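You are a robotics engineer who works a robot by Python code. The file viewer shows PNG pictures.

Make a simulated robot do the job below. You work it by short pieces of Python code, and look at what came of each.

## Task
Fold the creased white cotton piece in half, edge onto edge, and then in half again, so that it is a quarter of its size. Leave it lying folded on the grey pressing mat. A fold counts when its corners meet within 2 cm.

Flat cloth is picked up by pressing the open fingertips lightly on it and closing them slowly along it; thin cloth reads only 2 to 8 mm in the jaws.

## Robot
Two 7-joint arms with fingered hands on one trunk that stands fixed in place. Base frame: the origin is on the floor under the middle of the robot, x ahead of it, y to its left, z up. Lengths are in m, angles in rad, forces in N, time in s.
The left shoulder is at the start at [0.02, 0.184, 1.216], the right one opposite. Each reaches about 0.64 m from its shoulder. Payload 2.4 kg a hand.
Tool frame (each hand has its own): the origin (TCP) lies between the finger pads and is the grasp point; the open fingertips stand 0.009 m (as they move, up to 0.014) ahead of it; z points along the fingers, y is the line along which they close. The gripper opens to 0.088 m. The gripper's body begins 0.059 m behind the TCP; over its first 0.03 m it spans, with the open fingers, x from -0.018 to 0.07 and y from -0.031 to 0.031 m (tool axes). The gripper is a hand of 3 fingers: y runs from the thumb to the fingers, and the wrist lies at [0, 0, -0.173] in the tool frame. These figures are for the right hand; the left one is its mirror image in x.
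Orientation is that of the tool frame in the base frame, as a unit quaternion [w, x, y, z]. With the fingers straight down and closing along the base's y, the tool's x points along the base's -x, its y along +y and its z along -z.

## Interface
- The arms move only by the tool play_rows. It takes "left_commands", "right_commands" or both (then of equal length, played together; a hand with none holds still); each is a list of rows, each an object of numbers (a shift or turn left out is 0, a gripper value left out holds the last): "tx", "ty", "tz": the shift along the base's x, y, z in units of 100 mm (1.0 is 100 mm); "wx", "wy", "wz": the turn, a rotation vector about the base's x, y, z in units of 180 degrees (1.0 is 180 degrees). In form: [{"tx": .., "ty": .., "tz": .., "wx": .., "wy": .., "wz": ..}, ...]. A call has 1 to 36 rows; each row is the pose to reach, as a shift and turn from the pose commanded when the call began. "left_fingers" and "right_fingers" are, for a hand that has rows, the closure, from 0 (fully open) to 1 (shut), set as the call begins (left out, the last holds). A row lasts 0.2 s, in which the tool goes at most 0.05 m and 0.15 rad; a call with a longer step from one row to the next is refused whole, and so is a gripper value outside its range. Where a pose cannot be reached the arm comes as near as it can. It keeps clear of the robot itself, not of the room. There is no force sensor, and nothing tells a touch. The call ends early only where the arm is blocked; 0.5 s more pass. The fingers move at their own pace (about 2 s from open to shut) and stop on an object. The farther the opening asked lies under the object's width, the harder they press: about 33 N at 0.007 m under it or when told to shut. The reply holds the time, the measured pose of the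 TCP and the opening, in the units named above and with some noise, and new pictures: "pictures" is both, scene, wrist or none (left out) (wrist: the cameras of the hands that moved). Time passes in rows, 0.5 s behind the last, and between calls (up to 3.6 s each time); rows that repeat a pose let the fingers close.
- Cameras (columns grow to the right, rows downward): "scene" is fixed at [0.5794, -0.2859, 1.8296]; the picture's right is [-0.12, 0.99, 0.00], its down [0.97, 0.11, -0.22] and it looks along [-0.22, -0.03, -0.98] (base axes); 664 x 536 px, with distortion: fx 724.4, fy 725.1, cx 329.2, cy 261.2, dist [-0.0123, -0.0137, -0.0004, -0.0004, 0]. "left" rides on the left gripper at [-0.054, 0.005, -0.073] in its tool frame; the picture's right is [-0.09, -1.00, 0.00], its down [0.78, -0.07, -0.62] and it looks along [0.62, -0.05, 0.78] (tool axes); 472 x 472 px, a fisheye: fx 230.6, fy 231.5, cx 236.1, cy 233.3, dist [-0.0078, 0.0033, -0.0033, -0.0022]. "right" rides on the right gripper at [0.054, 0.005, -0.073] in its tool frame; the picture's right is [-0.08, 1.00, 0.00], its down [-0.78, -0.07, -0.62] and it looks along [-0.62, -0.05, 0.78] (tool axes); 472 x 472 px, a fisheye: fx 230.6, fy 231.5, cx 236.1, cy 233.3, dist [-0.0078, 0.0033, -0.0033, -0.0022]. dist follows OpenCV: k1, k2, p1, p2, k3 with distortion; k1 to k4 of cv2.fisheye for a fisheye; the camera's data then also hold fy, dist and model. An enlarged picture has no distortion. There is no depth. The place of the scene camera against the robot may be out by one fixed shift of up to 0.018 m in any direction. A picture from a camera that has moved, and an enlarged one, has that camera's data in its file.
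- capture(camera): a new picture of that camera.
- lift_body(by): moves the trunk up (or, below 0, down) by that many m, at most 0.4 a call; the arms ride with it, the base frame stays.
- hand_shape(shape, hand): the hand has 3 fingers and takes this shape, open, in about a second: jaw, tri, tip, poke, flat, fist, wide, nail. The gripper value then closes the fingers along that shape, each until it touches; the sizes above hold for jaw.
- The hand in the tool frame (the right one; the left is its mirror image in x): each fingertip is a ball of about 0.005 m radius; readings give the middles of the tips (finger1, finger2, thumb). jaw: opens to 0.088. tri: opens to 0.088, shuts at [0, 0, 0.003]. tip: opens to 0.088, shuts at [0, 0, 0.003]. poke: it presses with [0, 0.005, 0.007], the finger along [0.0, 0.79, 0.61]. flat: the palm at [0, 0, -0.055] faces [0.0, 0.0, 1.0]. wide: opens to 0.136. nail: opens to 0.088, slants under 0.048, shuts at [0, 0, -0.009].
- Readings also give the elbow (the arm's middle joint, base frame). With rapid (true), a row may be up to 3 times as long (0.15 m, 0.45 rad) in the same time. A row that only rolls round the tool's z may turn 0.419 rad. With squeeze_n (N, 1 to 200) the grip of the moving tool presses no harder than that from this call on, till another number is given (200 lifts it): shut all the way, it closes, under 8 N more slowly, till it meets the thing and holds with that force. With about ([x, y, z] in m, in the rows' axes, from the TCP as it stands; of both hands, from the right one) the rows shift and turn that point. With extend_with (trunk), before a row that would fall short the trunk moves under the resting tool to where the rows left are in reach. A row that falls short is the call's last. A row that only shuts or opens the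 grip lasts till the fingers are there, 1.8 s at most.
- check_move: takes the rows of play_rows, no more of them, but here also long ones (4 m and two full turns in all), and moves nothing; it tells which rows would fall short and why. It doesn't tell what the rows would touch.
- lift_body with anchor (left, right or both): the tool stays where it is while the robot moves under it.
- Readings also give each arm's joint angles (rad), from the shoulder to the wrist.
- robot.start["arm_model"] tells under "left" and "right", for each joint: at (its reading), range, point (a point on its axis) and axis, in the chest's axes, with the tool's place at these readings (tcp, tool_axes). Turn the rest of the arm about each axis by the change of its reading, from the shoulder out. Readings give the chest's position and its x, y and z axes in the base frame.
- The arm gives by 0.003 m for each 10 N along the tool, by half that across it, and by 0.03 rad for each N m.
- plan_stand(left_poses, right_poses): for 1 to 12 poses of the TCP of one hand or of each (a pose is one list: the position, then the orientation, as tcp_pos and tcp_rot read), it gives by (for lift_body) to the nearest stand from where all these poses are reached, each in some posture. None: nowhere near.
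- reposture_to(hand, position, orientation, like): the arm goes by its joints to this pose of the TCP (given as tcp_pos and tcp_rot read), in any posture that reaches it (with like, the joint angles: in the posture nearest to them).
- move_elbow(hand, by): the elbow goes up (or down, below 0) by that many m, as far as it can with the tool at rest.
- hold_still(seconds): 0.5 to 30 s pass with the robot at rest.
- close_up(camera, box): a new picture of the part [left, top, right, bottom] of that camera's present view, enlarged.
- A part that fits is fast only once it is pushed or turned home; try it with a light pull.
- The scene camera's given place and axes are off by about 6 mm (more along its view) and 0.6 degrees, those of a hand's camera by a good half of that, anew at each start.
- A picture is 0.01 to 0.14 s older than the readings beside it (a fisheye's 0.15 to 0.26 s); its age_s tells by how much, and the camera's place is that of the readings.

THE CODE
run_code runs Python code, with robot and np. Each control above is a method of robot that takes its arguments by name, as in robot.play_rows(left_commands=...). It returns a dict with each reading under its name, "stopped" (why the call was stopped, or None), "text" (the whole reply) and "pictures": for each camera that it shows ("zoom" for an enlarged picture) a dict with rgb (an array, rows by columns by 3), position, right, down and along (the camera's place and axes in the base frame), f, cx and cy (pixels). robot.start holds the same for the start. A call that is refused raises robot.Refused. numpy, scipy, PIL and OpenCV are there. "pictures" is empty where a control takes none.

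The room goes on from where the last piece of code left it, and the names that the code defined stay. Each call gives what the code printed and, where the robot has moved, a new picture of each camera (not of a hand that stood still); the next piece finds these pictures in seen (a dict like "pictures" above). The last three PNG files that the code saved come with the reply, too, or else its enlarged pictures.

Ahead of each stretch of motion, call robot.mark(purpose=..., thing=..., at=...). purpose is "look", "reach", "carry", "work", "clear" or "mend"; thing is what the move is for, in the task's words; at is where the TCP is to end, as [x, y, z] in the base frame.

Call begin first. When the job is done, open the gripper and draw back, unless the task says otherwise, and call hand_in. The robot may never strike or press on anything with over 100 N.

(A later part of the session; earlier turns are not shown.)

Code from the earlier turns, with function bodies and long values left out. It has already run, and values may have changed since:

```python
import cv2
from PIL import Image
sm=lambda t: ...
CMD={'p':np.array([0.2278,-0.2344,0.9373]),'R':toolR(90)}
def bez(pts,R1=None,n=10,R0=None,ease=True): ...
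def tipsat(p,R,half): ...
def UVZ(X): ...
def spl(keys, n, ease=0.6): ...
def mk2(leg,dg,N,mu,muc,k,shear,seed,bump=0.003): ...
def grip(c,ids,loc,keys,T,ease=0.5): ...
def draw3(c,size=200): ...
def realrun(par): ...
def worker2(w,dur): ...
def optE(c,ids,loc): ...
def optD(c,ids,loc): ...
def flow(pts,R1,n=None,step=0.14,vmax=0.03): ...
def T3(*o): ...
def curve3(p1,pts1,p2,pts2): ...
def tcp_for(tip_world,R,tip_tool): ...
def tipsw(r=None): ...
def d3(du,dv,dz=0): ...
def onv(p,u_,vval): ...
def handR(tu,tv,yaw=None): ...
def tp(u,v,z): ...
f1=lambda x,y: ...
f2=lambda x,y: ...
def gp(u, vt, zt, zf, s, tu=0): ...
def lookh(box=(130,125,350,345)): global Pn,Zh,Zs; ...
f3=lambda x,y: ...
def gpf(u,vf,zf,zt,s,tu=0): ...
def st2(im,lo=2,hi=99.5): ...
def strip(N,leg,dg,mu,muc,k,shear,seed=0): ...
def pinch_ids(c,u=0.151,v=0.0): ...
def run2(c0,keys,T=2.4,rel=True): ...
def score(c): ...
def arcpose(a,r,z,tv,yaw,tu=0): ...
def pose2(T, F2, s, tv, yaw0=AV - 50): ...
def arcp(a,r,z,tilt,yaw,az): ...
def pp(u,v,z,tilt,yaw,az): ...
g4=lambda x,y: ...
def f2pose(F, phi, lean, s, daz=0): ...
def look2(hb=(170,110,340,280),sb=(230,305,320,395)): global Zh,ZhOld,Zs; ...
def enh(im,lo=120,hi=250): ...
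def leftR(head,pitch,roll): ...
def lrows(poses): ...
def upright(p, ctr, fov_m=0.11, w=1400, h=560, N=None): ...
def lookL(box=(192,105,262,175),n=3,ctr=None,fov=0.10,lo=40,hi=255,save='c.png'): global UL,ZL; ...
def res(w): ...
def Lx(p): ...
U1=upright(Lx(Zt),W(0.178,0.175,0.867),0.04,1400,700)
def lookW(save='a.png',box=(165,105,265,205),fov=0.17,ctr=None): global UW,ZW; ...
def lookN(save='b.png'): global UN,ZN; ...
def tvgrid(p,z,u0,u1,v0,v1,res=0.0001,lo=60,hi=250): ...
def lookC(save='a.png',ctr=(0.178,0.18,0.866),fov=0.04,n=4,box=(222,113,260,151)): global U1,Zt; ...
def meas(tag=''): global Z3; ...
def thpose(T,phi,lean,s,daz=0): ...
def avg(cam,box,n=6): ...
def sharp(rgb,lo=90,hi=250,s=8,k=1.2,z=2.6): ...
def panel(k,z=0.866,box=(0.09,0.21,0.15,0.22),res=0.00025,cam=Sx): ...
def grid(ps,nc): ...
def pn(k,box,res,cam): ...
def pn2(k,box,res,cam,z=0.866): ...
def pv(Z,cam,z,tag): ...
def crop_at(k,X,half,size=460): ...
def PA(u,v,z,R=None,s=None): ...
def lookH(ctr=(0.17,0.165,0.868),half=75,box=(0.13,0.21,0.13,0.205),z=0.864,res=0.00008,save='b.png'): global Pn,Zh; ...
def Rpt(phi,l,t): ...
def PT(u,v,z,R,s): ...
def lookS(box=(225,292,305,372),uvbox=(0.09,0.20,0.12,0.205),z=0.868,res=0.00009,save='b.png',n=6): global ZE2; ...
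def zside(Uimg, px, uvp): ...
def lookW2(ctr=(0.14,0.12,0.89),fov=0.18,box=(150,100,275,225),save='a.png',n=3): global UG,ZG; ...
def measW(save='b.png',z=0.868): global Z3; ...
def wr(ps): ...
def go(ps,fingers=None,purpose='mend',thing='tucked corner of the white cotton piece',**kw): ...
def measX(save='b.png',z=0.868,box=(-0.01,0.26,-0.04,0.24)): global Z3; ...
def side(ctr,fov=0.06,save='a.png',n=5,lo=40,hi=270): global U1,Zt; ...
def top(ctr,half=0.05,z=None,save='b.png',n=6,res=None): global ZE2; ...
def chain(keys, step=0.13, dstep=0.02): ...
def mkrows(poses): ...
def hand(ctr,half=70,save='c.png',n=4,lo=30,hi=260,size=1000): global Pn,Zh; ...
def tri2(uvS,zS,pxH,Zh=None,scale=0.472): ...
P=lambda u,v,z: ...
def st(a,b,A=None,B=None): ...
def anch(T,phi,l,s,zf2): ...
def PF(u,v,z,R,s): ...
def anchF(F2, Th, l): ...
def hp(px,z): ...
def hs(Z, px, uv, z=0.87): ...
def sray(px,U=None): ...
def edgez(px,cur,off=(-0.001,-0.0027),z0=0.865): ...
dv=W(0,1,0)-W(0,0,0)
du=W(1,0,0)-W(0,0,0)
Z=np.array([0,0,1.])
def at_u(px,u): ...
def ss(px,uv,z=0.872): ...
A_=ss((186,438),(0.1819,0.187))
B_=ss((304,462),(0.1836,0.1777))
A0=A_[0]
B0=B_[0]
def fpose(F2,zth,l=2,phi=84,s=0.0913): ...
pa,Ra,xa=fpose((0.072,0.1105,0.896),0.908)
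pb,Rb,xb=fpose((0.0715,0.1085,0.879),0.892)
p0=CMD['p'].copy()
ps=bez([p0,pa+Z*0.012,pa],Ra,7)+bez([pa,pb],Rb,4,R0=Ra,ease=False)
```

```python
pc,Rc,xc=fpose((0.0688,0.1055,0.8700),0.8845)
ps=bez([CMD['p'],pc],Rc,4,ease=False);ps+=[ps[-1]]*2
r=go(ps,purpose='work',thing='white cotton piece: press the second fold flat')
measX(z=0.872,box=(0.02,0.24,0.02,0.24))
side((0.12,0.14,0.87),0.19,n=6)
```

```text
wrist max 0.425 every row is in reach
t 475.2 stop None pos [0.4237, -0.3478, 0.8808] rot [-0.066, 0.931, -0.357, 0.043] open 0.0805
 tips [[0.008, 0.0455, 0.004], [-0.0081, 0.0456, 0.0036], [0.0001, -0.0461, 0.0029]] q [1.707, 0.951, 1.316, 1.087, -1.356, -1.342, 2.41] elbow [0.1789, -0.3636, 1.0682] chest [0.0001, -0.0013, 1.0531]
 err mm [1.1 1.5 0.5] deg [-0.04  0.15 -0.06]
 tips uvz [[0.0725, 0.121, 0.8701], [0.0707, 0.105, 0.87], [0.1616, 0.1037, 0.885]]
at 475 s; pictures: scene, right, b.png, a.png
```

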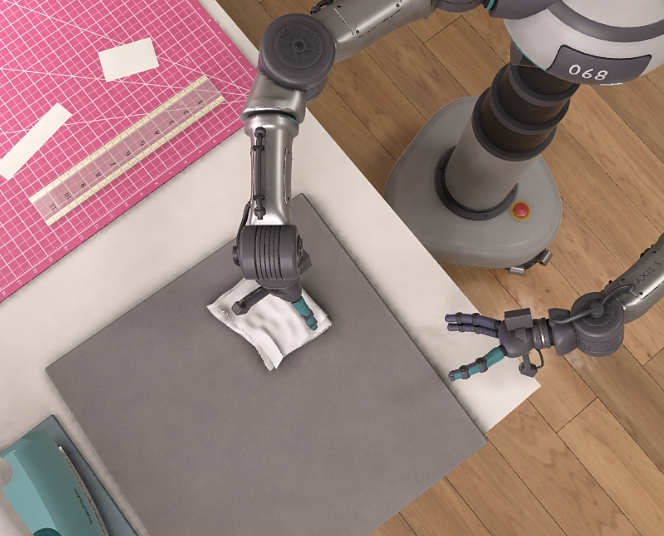

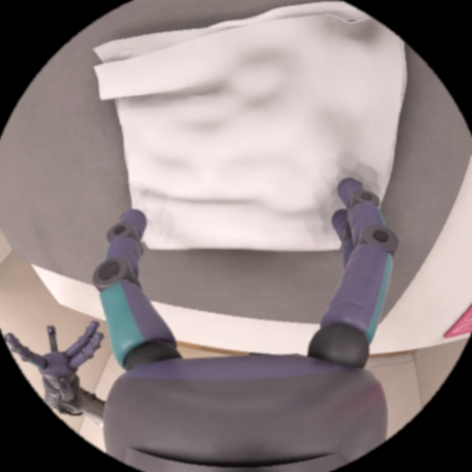

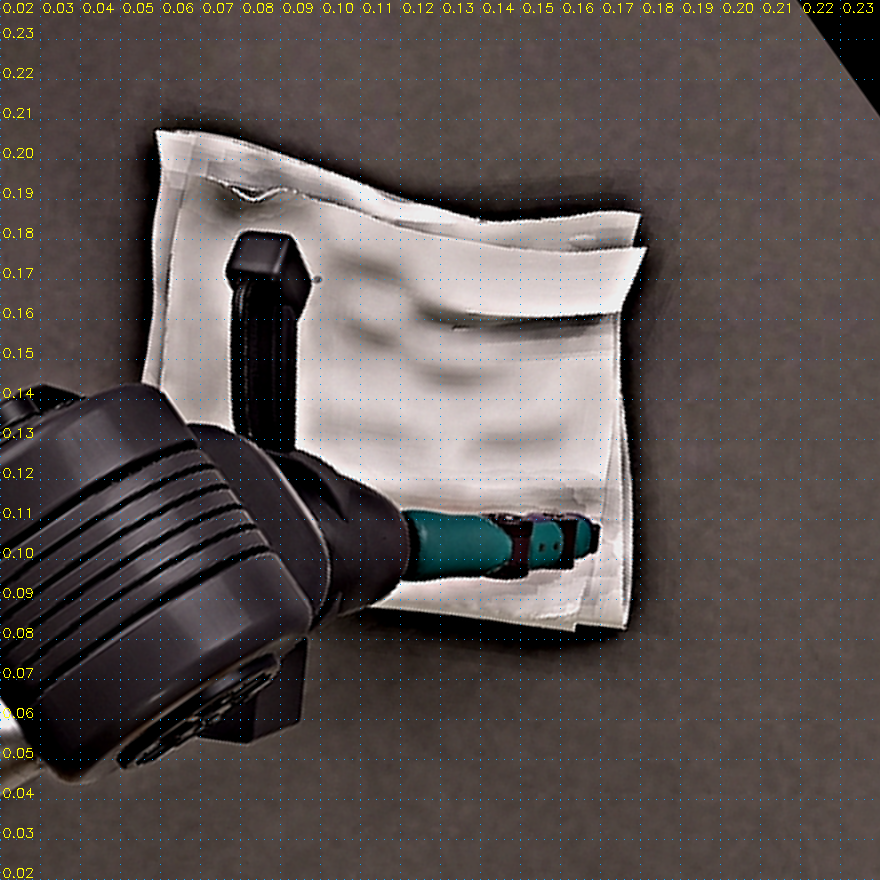

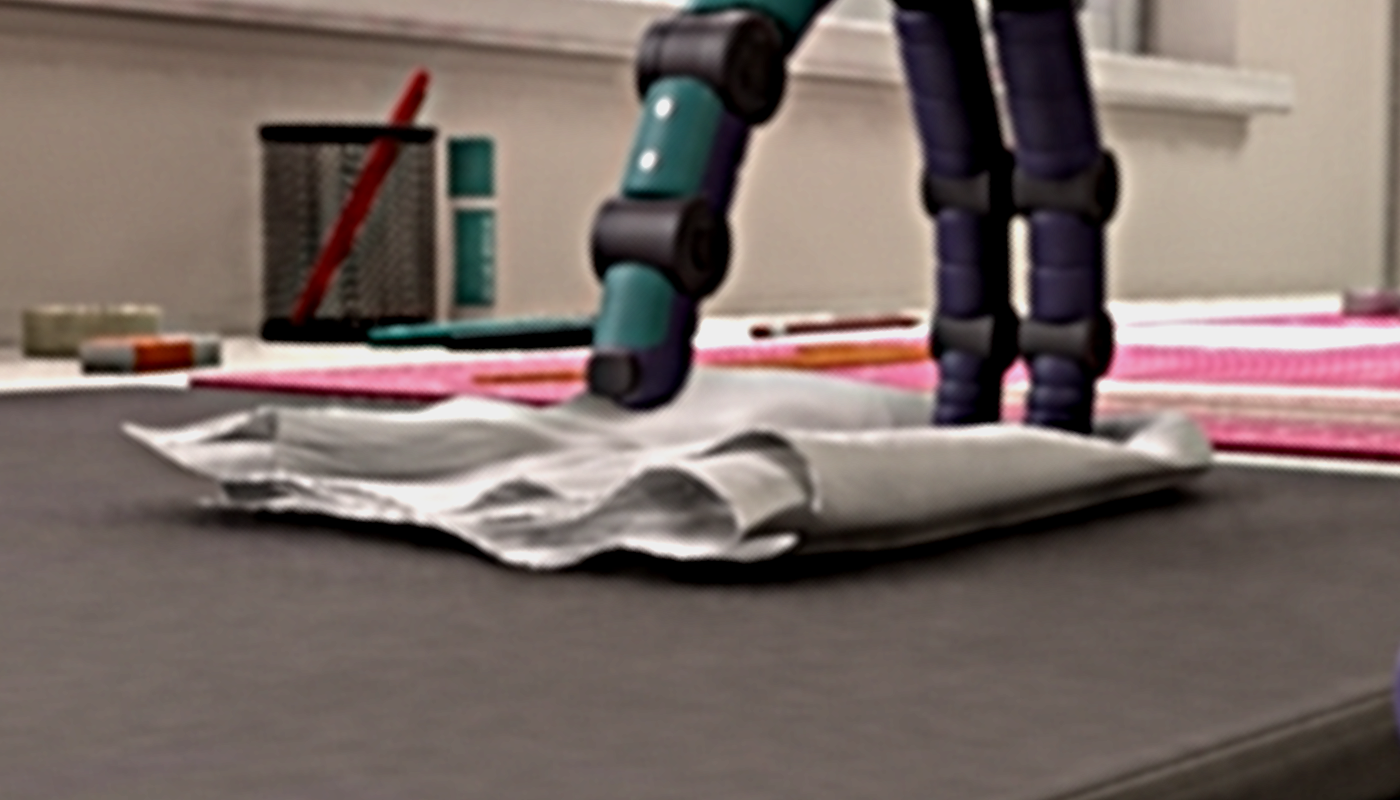

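```python
p0=CMD['p'].copy()
ps=bez([p0,p0+Z*0.035,p0+Z*0.055-dv*0.01],None,7);ps+= [ps[-1]]*2
r=go(ps,purpose='clear',thing='white cotton piece')
measX(z=0.872,box=(0.02,0.24,0.02,0.24))
side((0.12,0.14,0.87),0.19,n=6,save='c.png');Uw=U1
side((0.168,0.175,0.868),0.05,n=8)
```

```text
wrist max 0.421 every row is in reach
t 477.1 stop None pos [0.4178, -0.3404, 0.9352] rot [-0.067, 0.93, -0.358, 0.043] open 0.0805
 tips [[0.008, 0.0455, 0.004], [-0.0081, 0.0456, 0.0036], [0.0001, -0.0461, 0.0029]] q [1.827, 0.969, 1.372, 1.143, -1.375, -1.501, 2.47] elbow [0.1708, -0.3671, 1.0883] chest [0.0001, -0.0014, 1.0526]
 err mm [ 1.9  1.5 -0.1] deg [ 0.08  0.12 -0.21]
 tips uvz [[0.0731, 0.1114, 0.9244], [0.0714, 0.0954, 0.9243], [0.1622, 0.0943, 0.9395]]
at 477 s; pictures: scene, right, b.png, c.png, a.png
```

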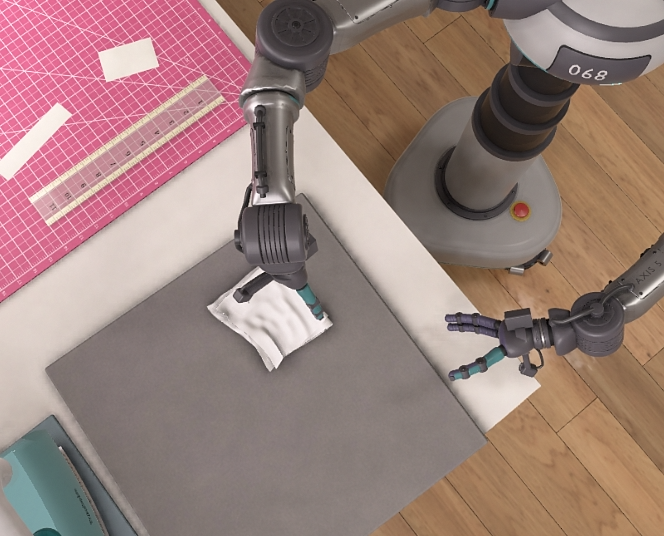

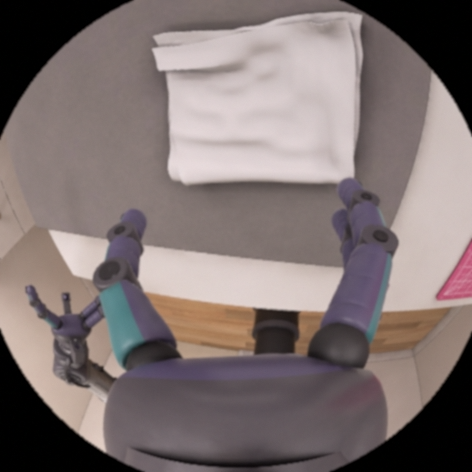

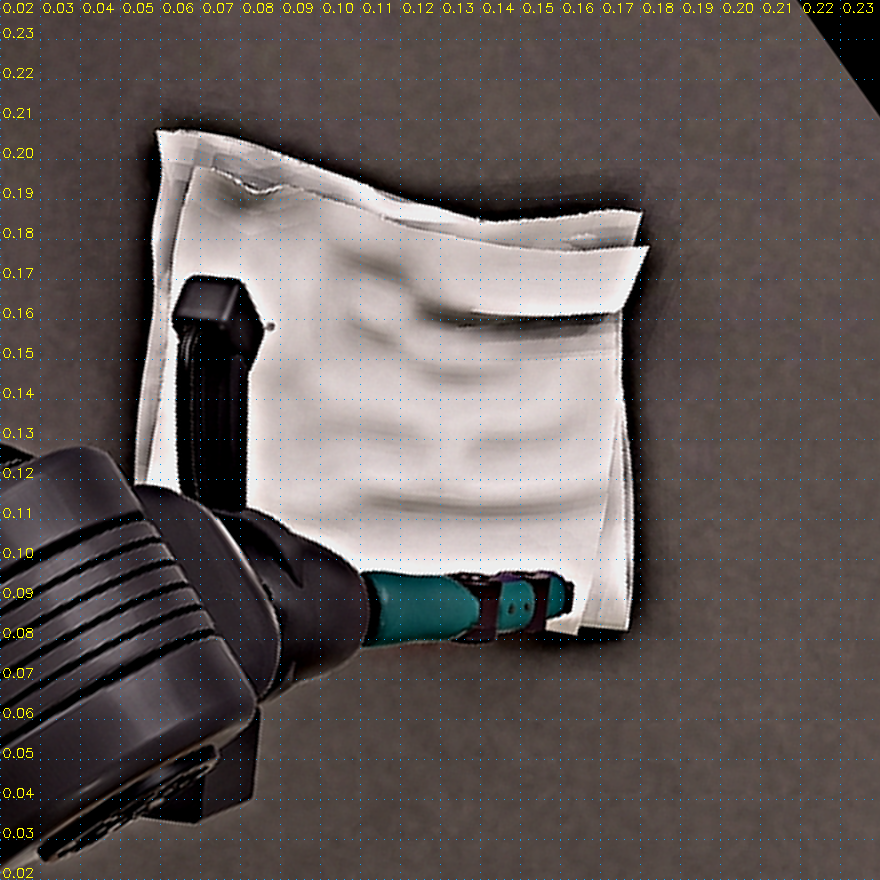

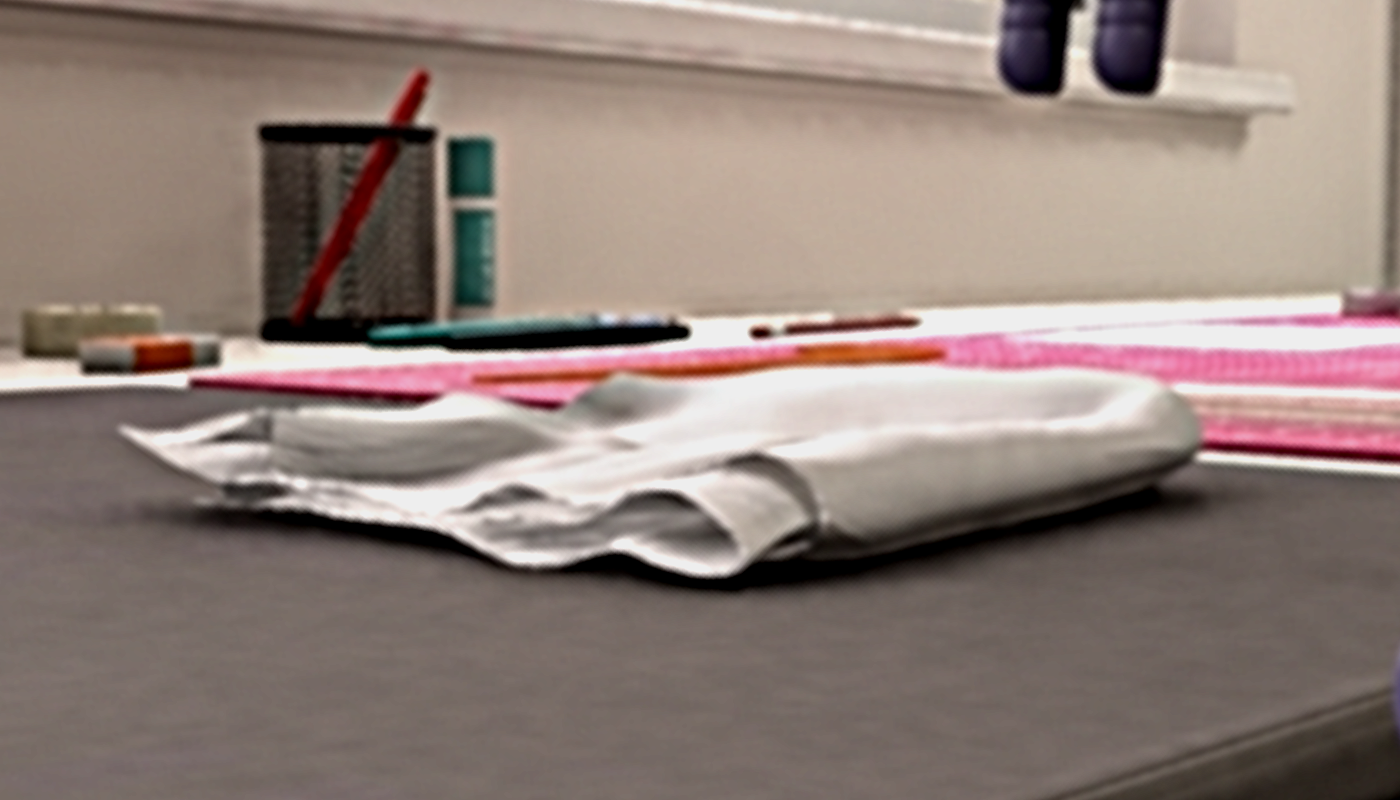

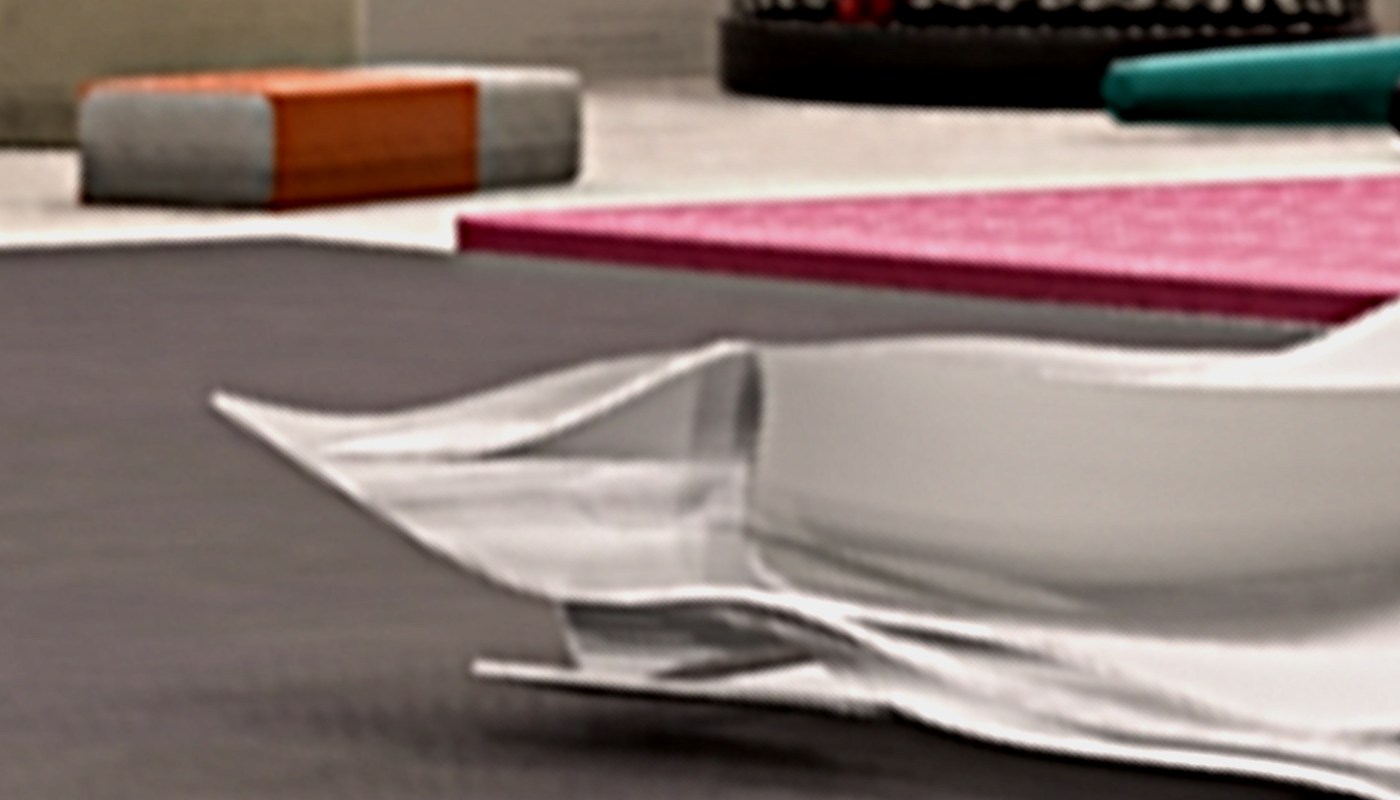

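```python
A_=ss((211,398),(0.1807,0.1868));B_=ss((325,450),(0.1823,0.1783));print(A_,B_)
A0=A_[0];B0=B_[0]
for u in (0.168,0.170,0.172,0.174,0.176,0.178):
    C0=at_u((472,668),u);D0=at_u((582,674),u)
    print(u,'C',C0,'AC %.1f BC %.1f'%(1e3*np.linalg.norm(A0-C0),1e3*np.linalg.norm(B0-C0)),'D',D0,'AD %.1f BD %.1f'%(1e3*np.linalg.norm(A0-D0),1e3*np.linalg.norm(B0-D0)))
top((0.072,0.195,0.868),0.025,save='b.png')
top((0.168,0.175,0.872),0.03,save='c.png')
side((0.068,0.2,0.868),0.06,n=8,lo=80,hi=275)
```

```text
(array([0.1808, 0.1872, 0.8679]), array([0.1803, 0.1869, 0.8679])) (array([0.1819, 0.1785, 0.8668]), array([0.1818, 0.1784, 0.8668]))
0.168 C [0.168  0.189  0.8568] AC 17.0 BC 20.1 D [0.168  0.1821 0.8573] AD 17.4 BD 17.2
0.17 C [0.17   0.1862 0.8573] AC 15.2 BC 17.1 D [0.17   0.1794 0.8578] AD 16.7 BD 14.9
0.172 C [0.172  0.1834 0.8578] AC 13.9 BC 14.2 D [0.172  0.1767 0.8583] AD 16.7 BD 13.2
0.174 C [0.174  0.1806 0.8582] AC 13.6 BC 11.9 D [0.174  0.174  0.8587] AD 17.5 BD 12.2
0.176 C [0.176  0.1779 0.8587] AC 13.9 BC 10.0 D [0.176  0.1713 0.8592] AD 18.7 BD 12.0
0.178 C [0.178  0.1751 0.8592] AC 15.2 BC 9.2 D [0.178  0.1686 0.8597] AD 20.5 BD 12.8
at 477 s; pictures: b.png, c.png, a.png
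```

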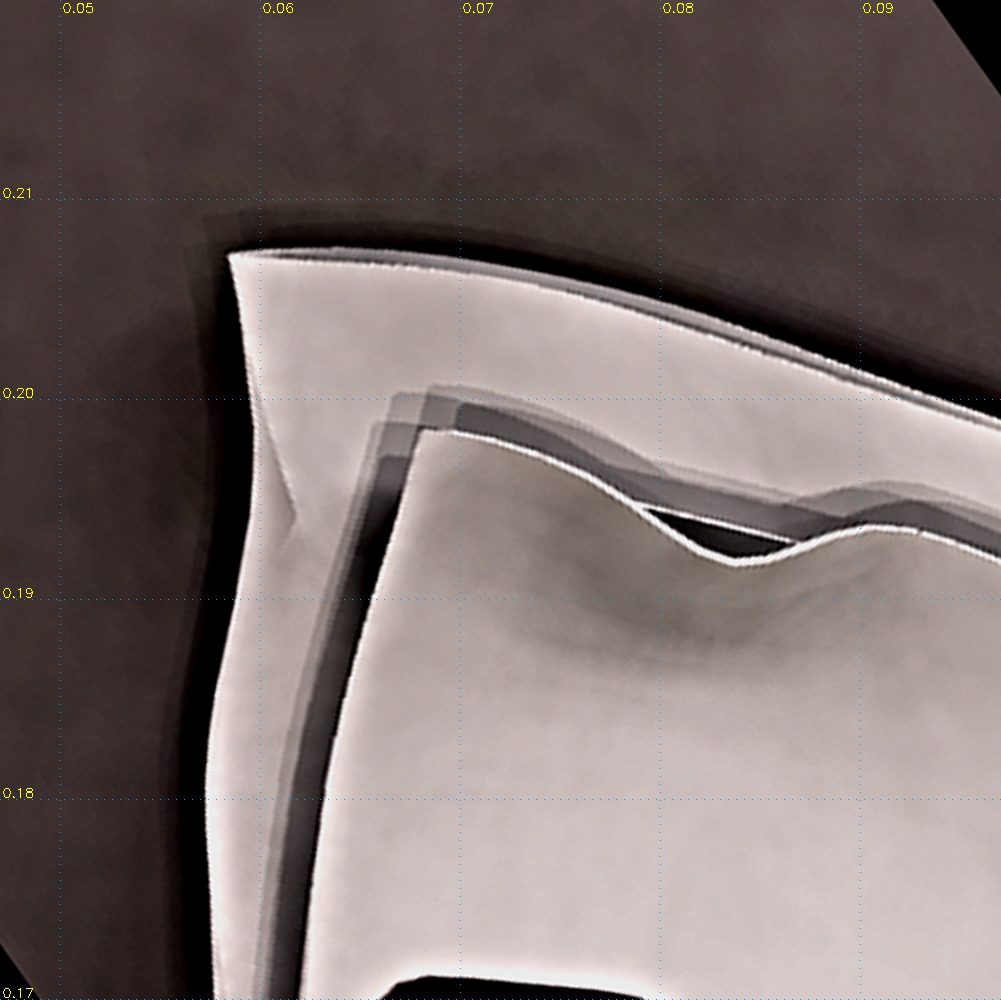

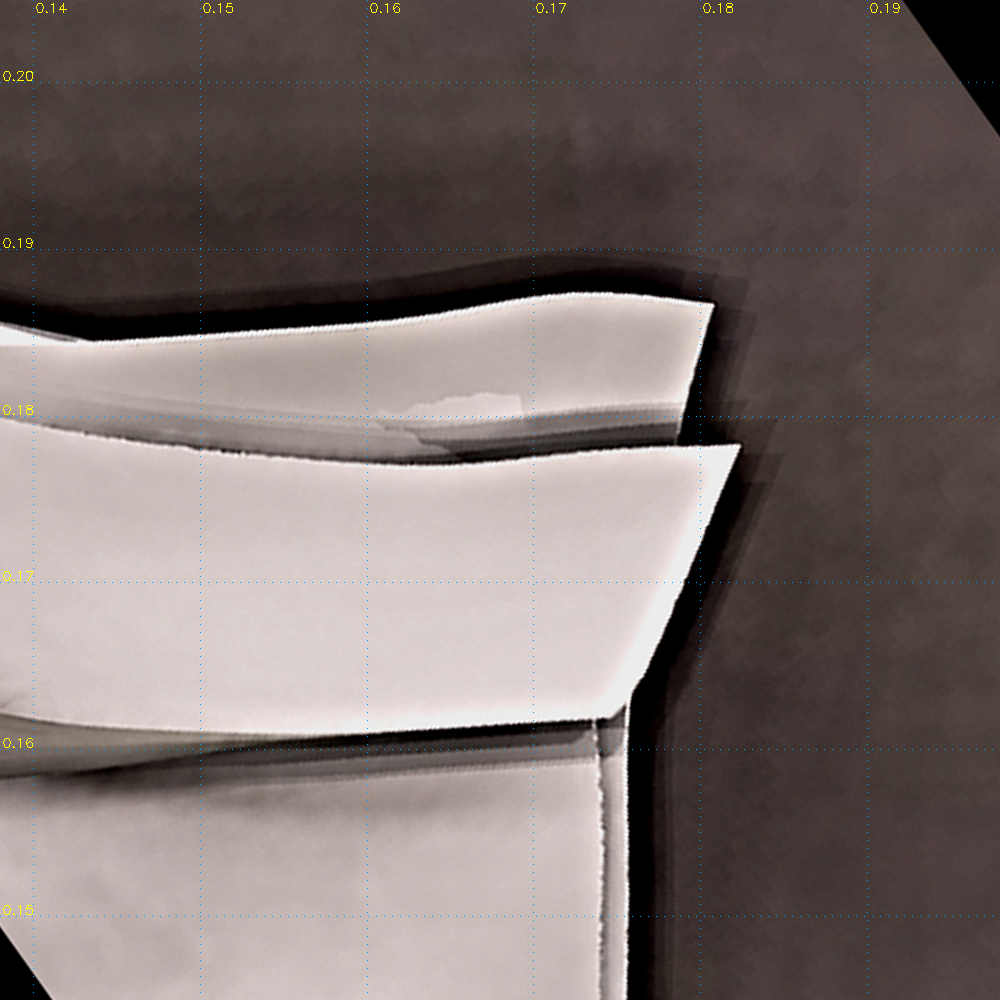

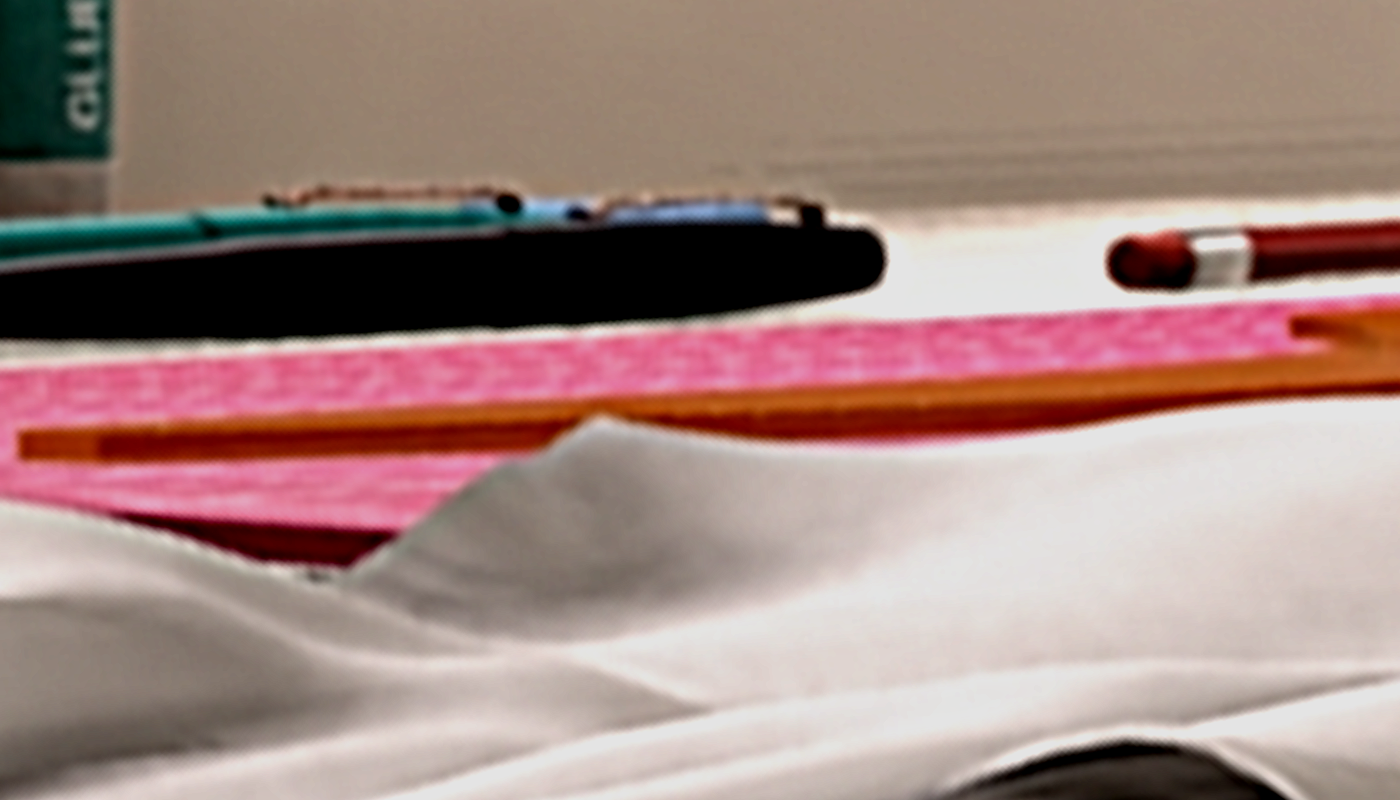

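```python
p0=CMD['p'].copy()
ps=bez([p0,p0+Z*0.04-dv*0.02,p0+Z*0.075-dv*0.085-du*0.02],None,8);ps+= [ps[-1]]
r=go(ps,fingers=0.0,purpose='clear',thing='white cotton piece')
measX(z=0.868,box=(0.0,0.24,0.0,0.24))
side((0.12,0.14,0.87),0.19,n=6,save='c.png')
side((0.168,0.175,0.868),0.05,n=8)
print({k:v for k,v in r.items() if k.startswith('left') and 'joint' not in k})
```

```text
wrist max 0.412 every row is in reach
t 479.3 stop None pos [0.3451, -0.292, 1.0117] rot [-0.066, 0.93, -0.358, 0.043] open 0.0881
 tips [[0.0083, 0.0493, 0.0038], [-0.0074, 0.0499, 0.0031], [0.0009, -0.0497, 0.0036]] q [2.107, 1.136, 1.395, 1.648, -1.306, -1.705, 2.834] elbow [0.1273, -0.389, 1.1134] chest [0.0001, -0.0013, 1.0526]
 err mm [1.1 0.4 1.4] deg [-0.03  0.16 -0.21]
 tips uvz [[0.048, 0.0274, 1.0006], [0.0458, 0.0118, 1.0007], [0.1446, 0.0101, 1.0158]]
{'left_tcp_pos': [0.4673, -0.1345, 0.9199], 'left_tcp_rot': [-0.159, -0.398, 0.699, -0.573], 'left_opening': 0.0858, 'left_shape': 'jaw', 'left_fingertips': [[-0.0075, 0.0484, 0.0032], [0.0084, 0.0493, 0.003], [0.0007, -0.05, 0.0016]], 'left_elbow': [0.2535, 0.1638, 0.9892]}
at 479 s; pictures: scene, right, b.png, c.png, a.png
```

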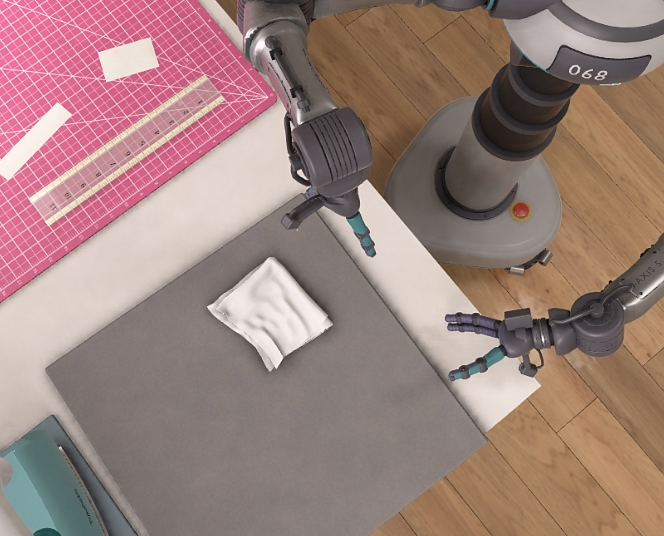

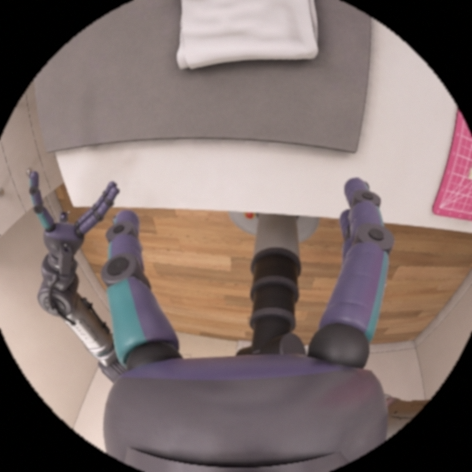

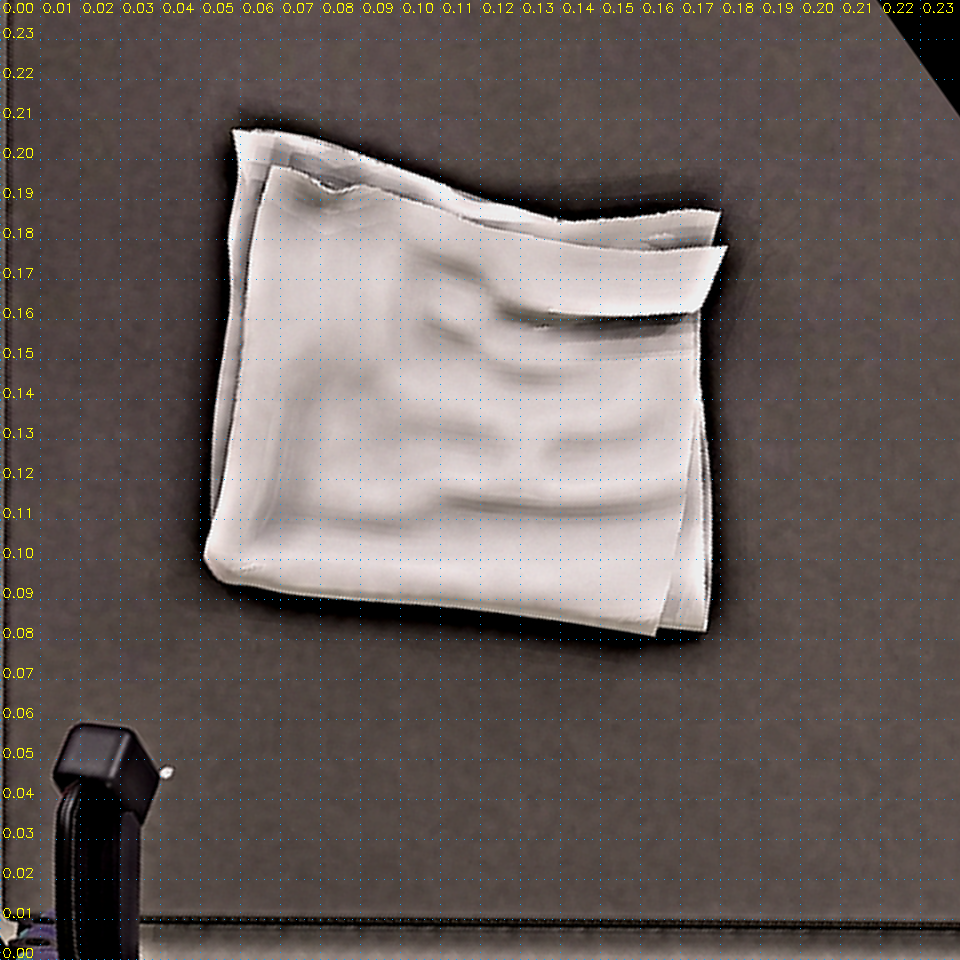

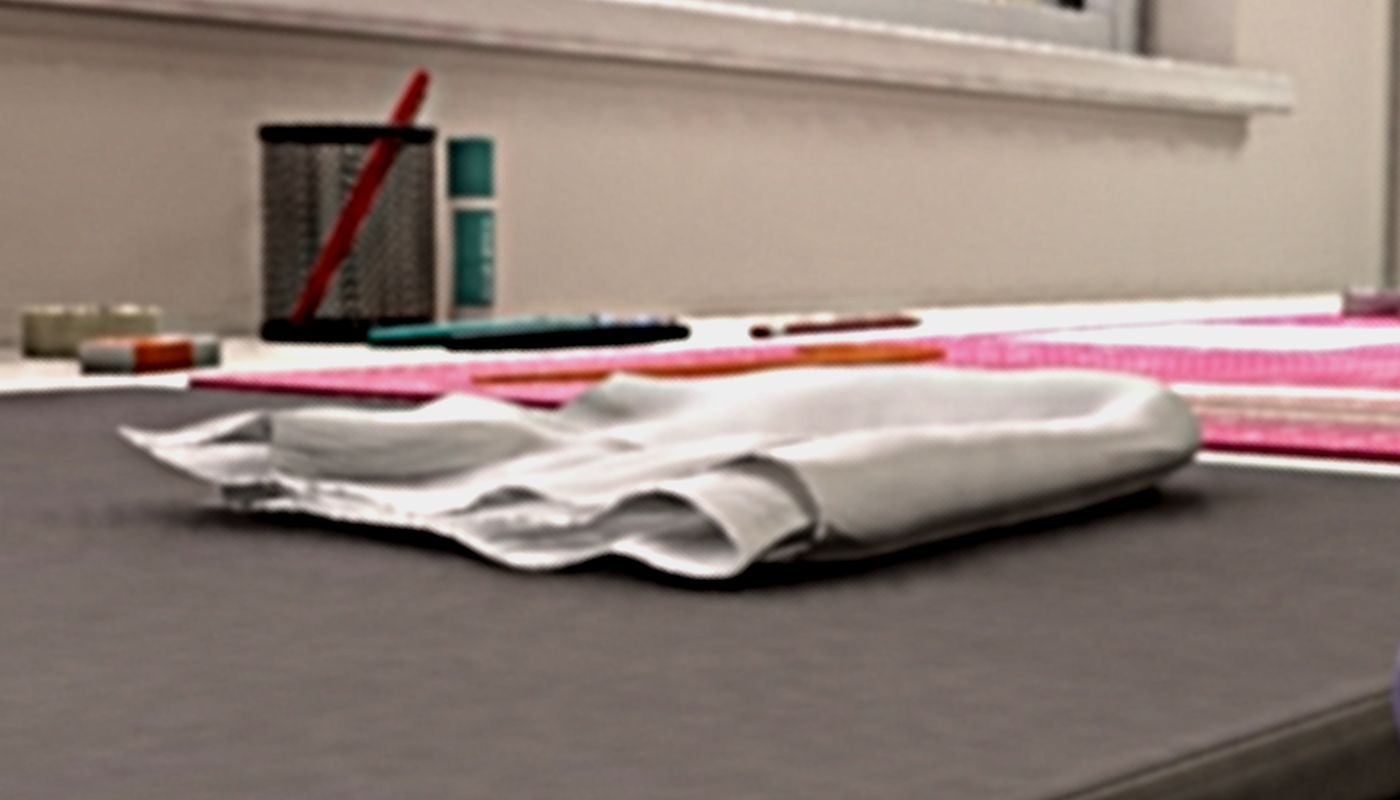

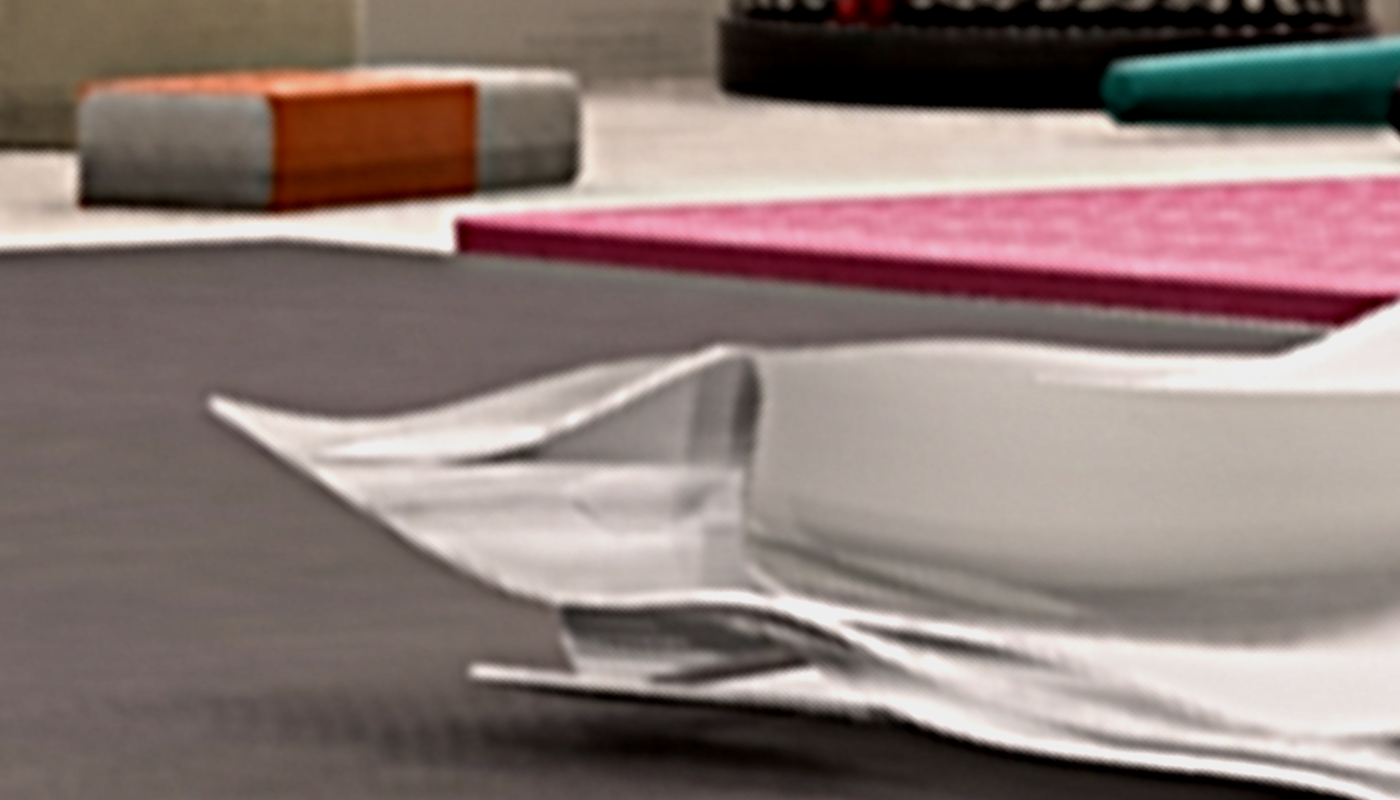

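```python
n=6;rows=[dict(tx=-0.5*sm(i/n),ty=0.7*sm(i/n)**1.3,tz=0.9*sm(i/n)) for i in range(1,n+1)]
c=robot.check_move(left_commands=rows);print(c['text'][:200])
if 'every row is in reach' in c['text']:
    robot.mark(purpose='clear',thing='white cotton piece',at=[0.4173,-0.0645,1.0099])
    r=robot.play_rows(left_commands=rows,left_fingers=0.0);print(r['stopped'],r['left_tcp_pos'],r['left_opening'])
a=robot.start['pictures']['scene']['rgb'];b=robot.capture(camera='scene')['pictures']['scene']['rgb']
Image.fromarray(np.hstack([a,b])).save('a.png')
def area(im):
    g=im.astype(float).mean(2);m=(g>170).astype(np.uint8)
    k,lab,st,ce=cv2.connectedComponentsWithStats(m)
    return st[lab[310,272],4]
print('footprint px start/end',area(a),area(b),area(b)/area(a))
```

```text
every row is in reach
left fingertips at the last pose, as now bent (base frame): [[0.387, -0.063, 0.971], [0.377, -0.069, 0.982], [0.455, -0.068, 1.044]]
None [0.4185, -0.0641, 1.0102] 0.0858
footprint px start/end 28029 6754 0.24096471511648648
at 481 s; pictures: scene, left, a.png
```

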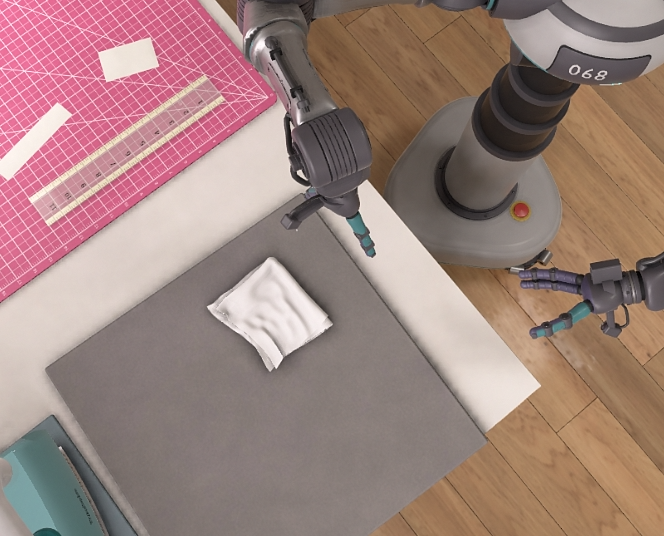

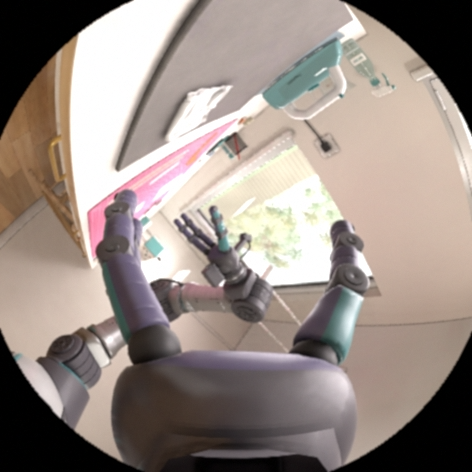

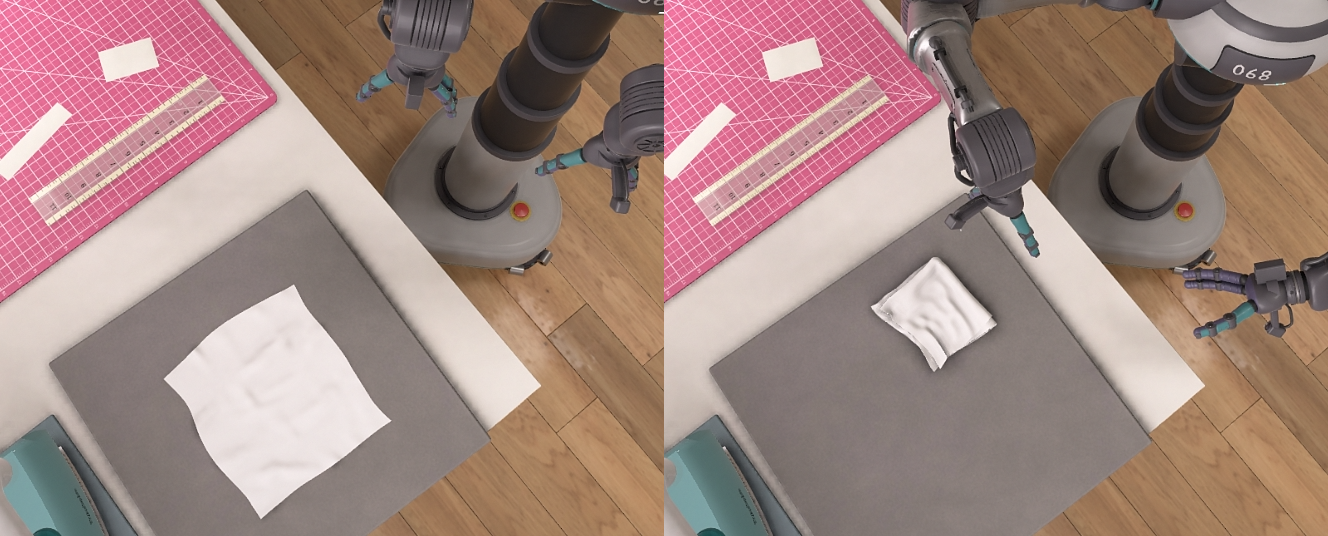

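Request:
hand_in()

```text
Handed in.
```

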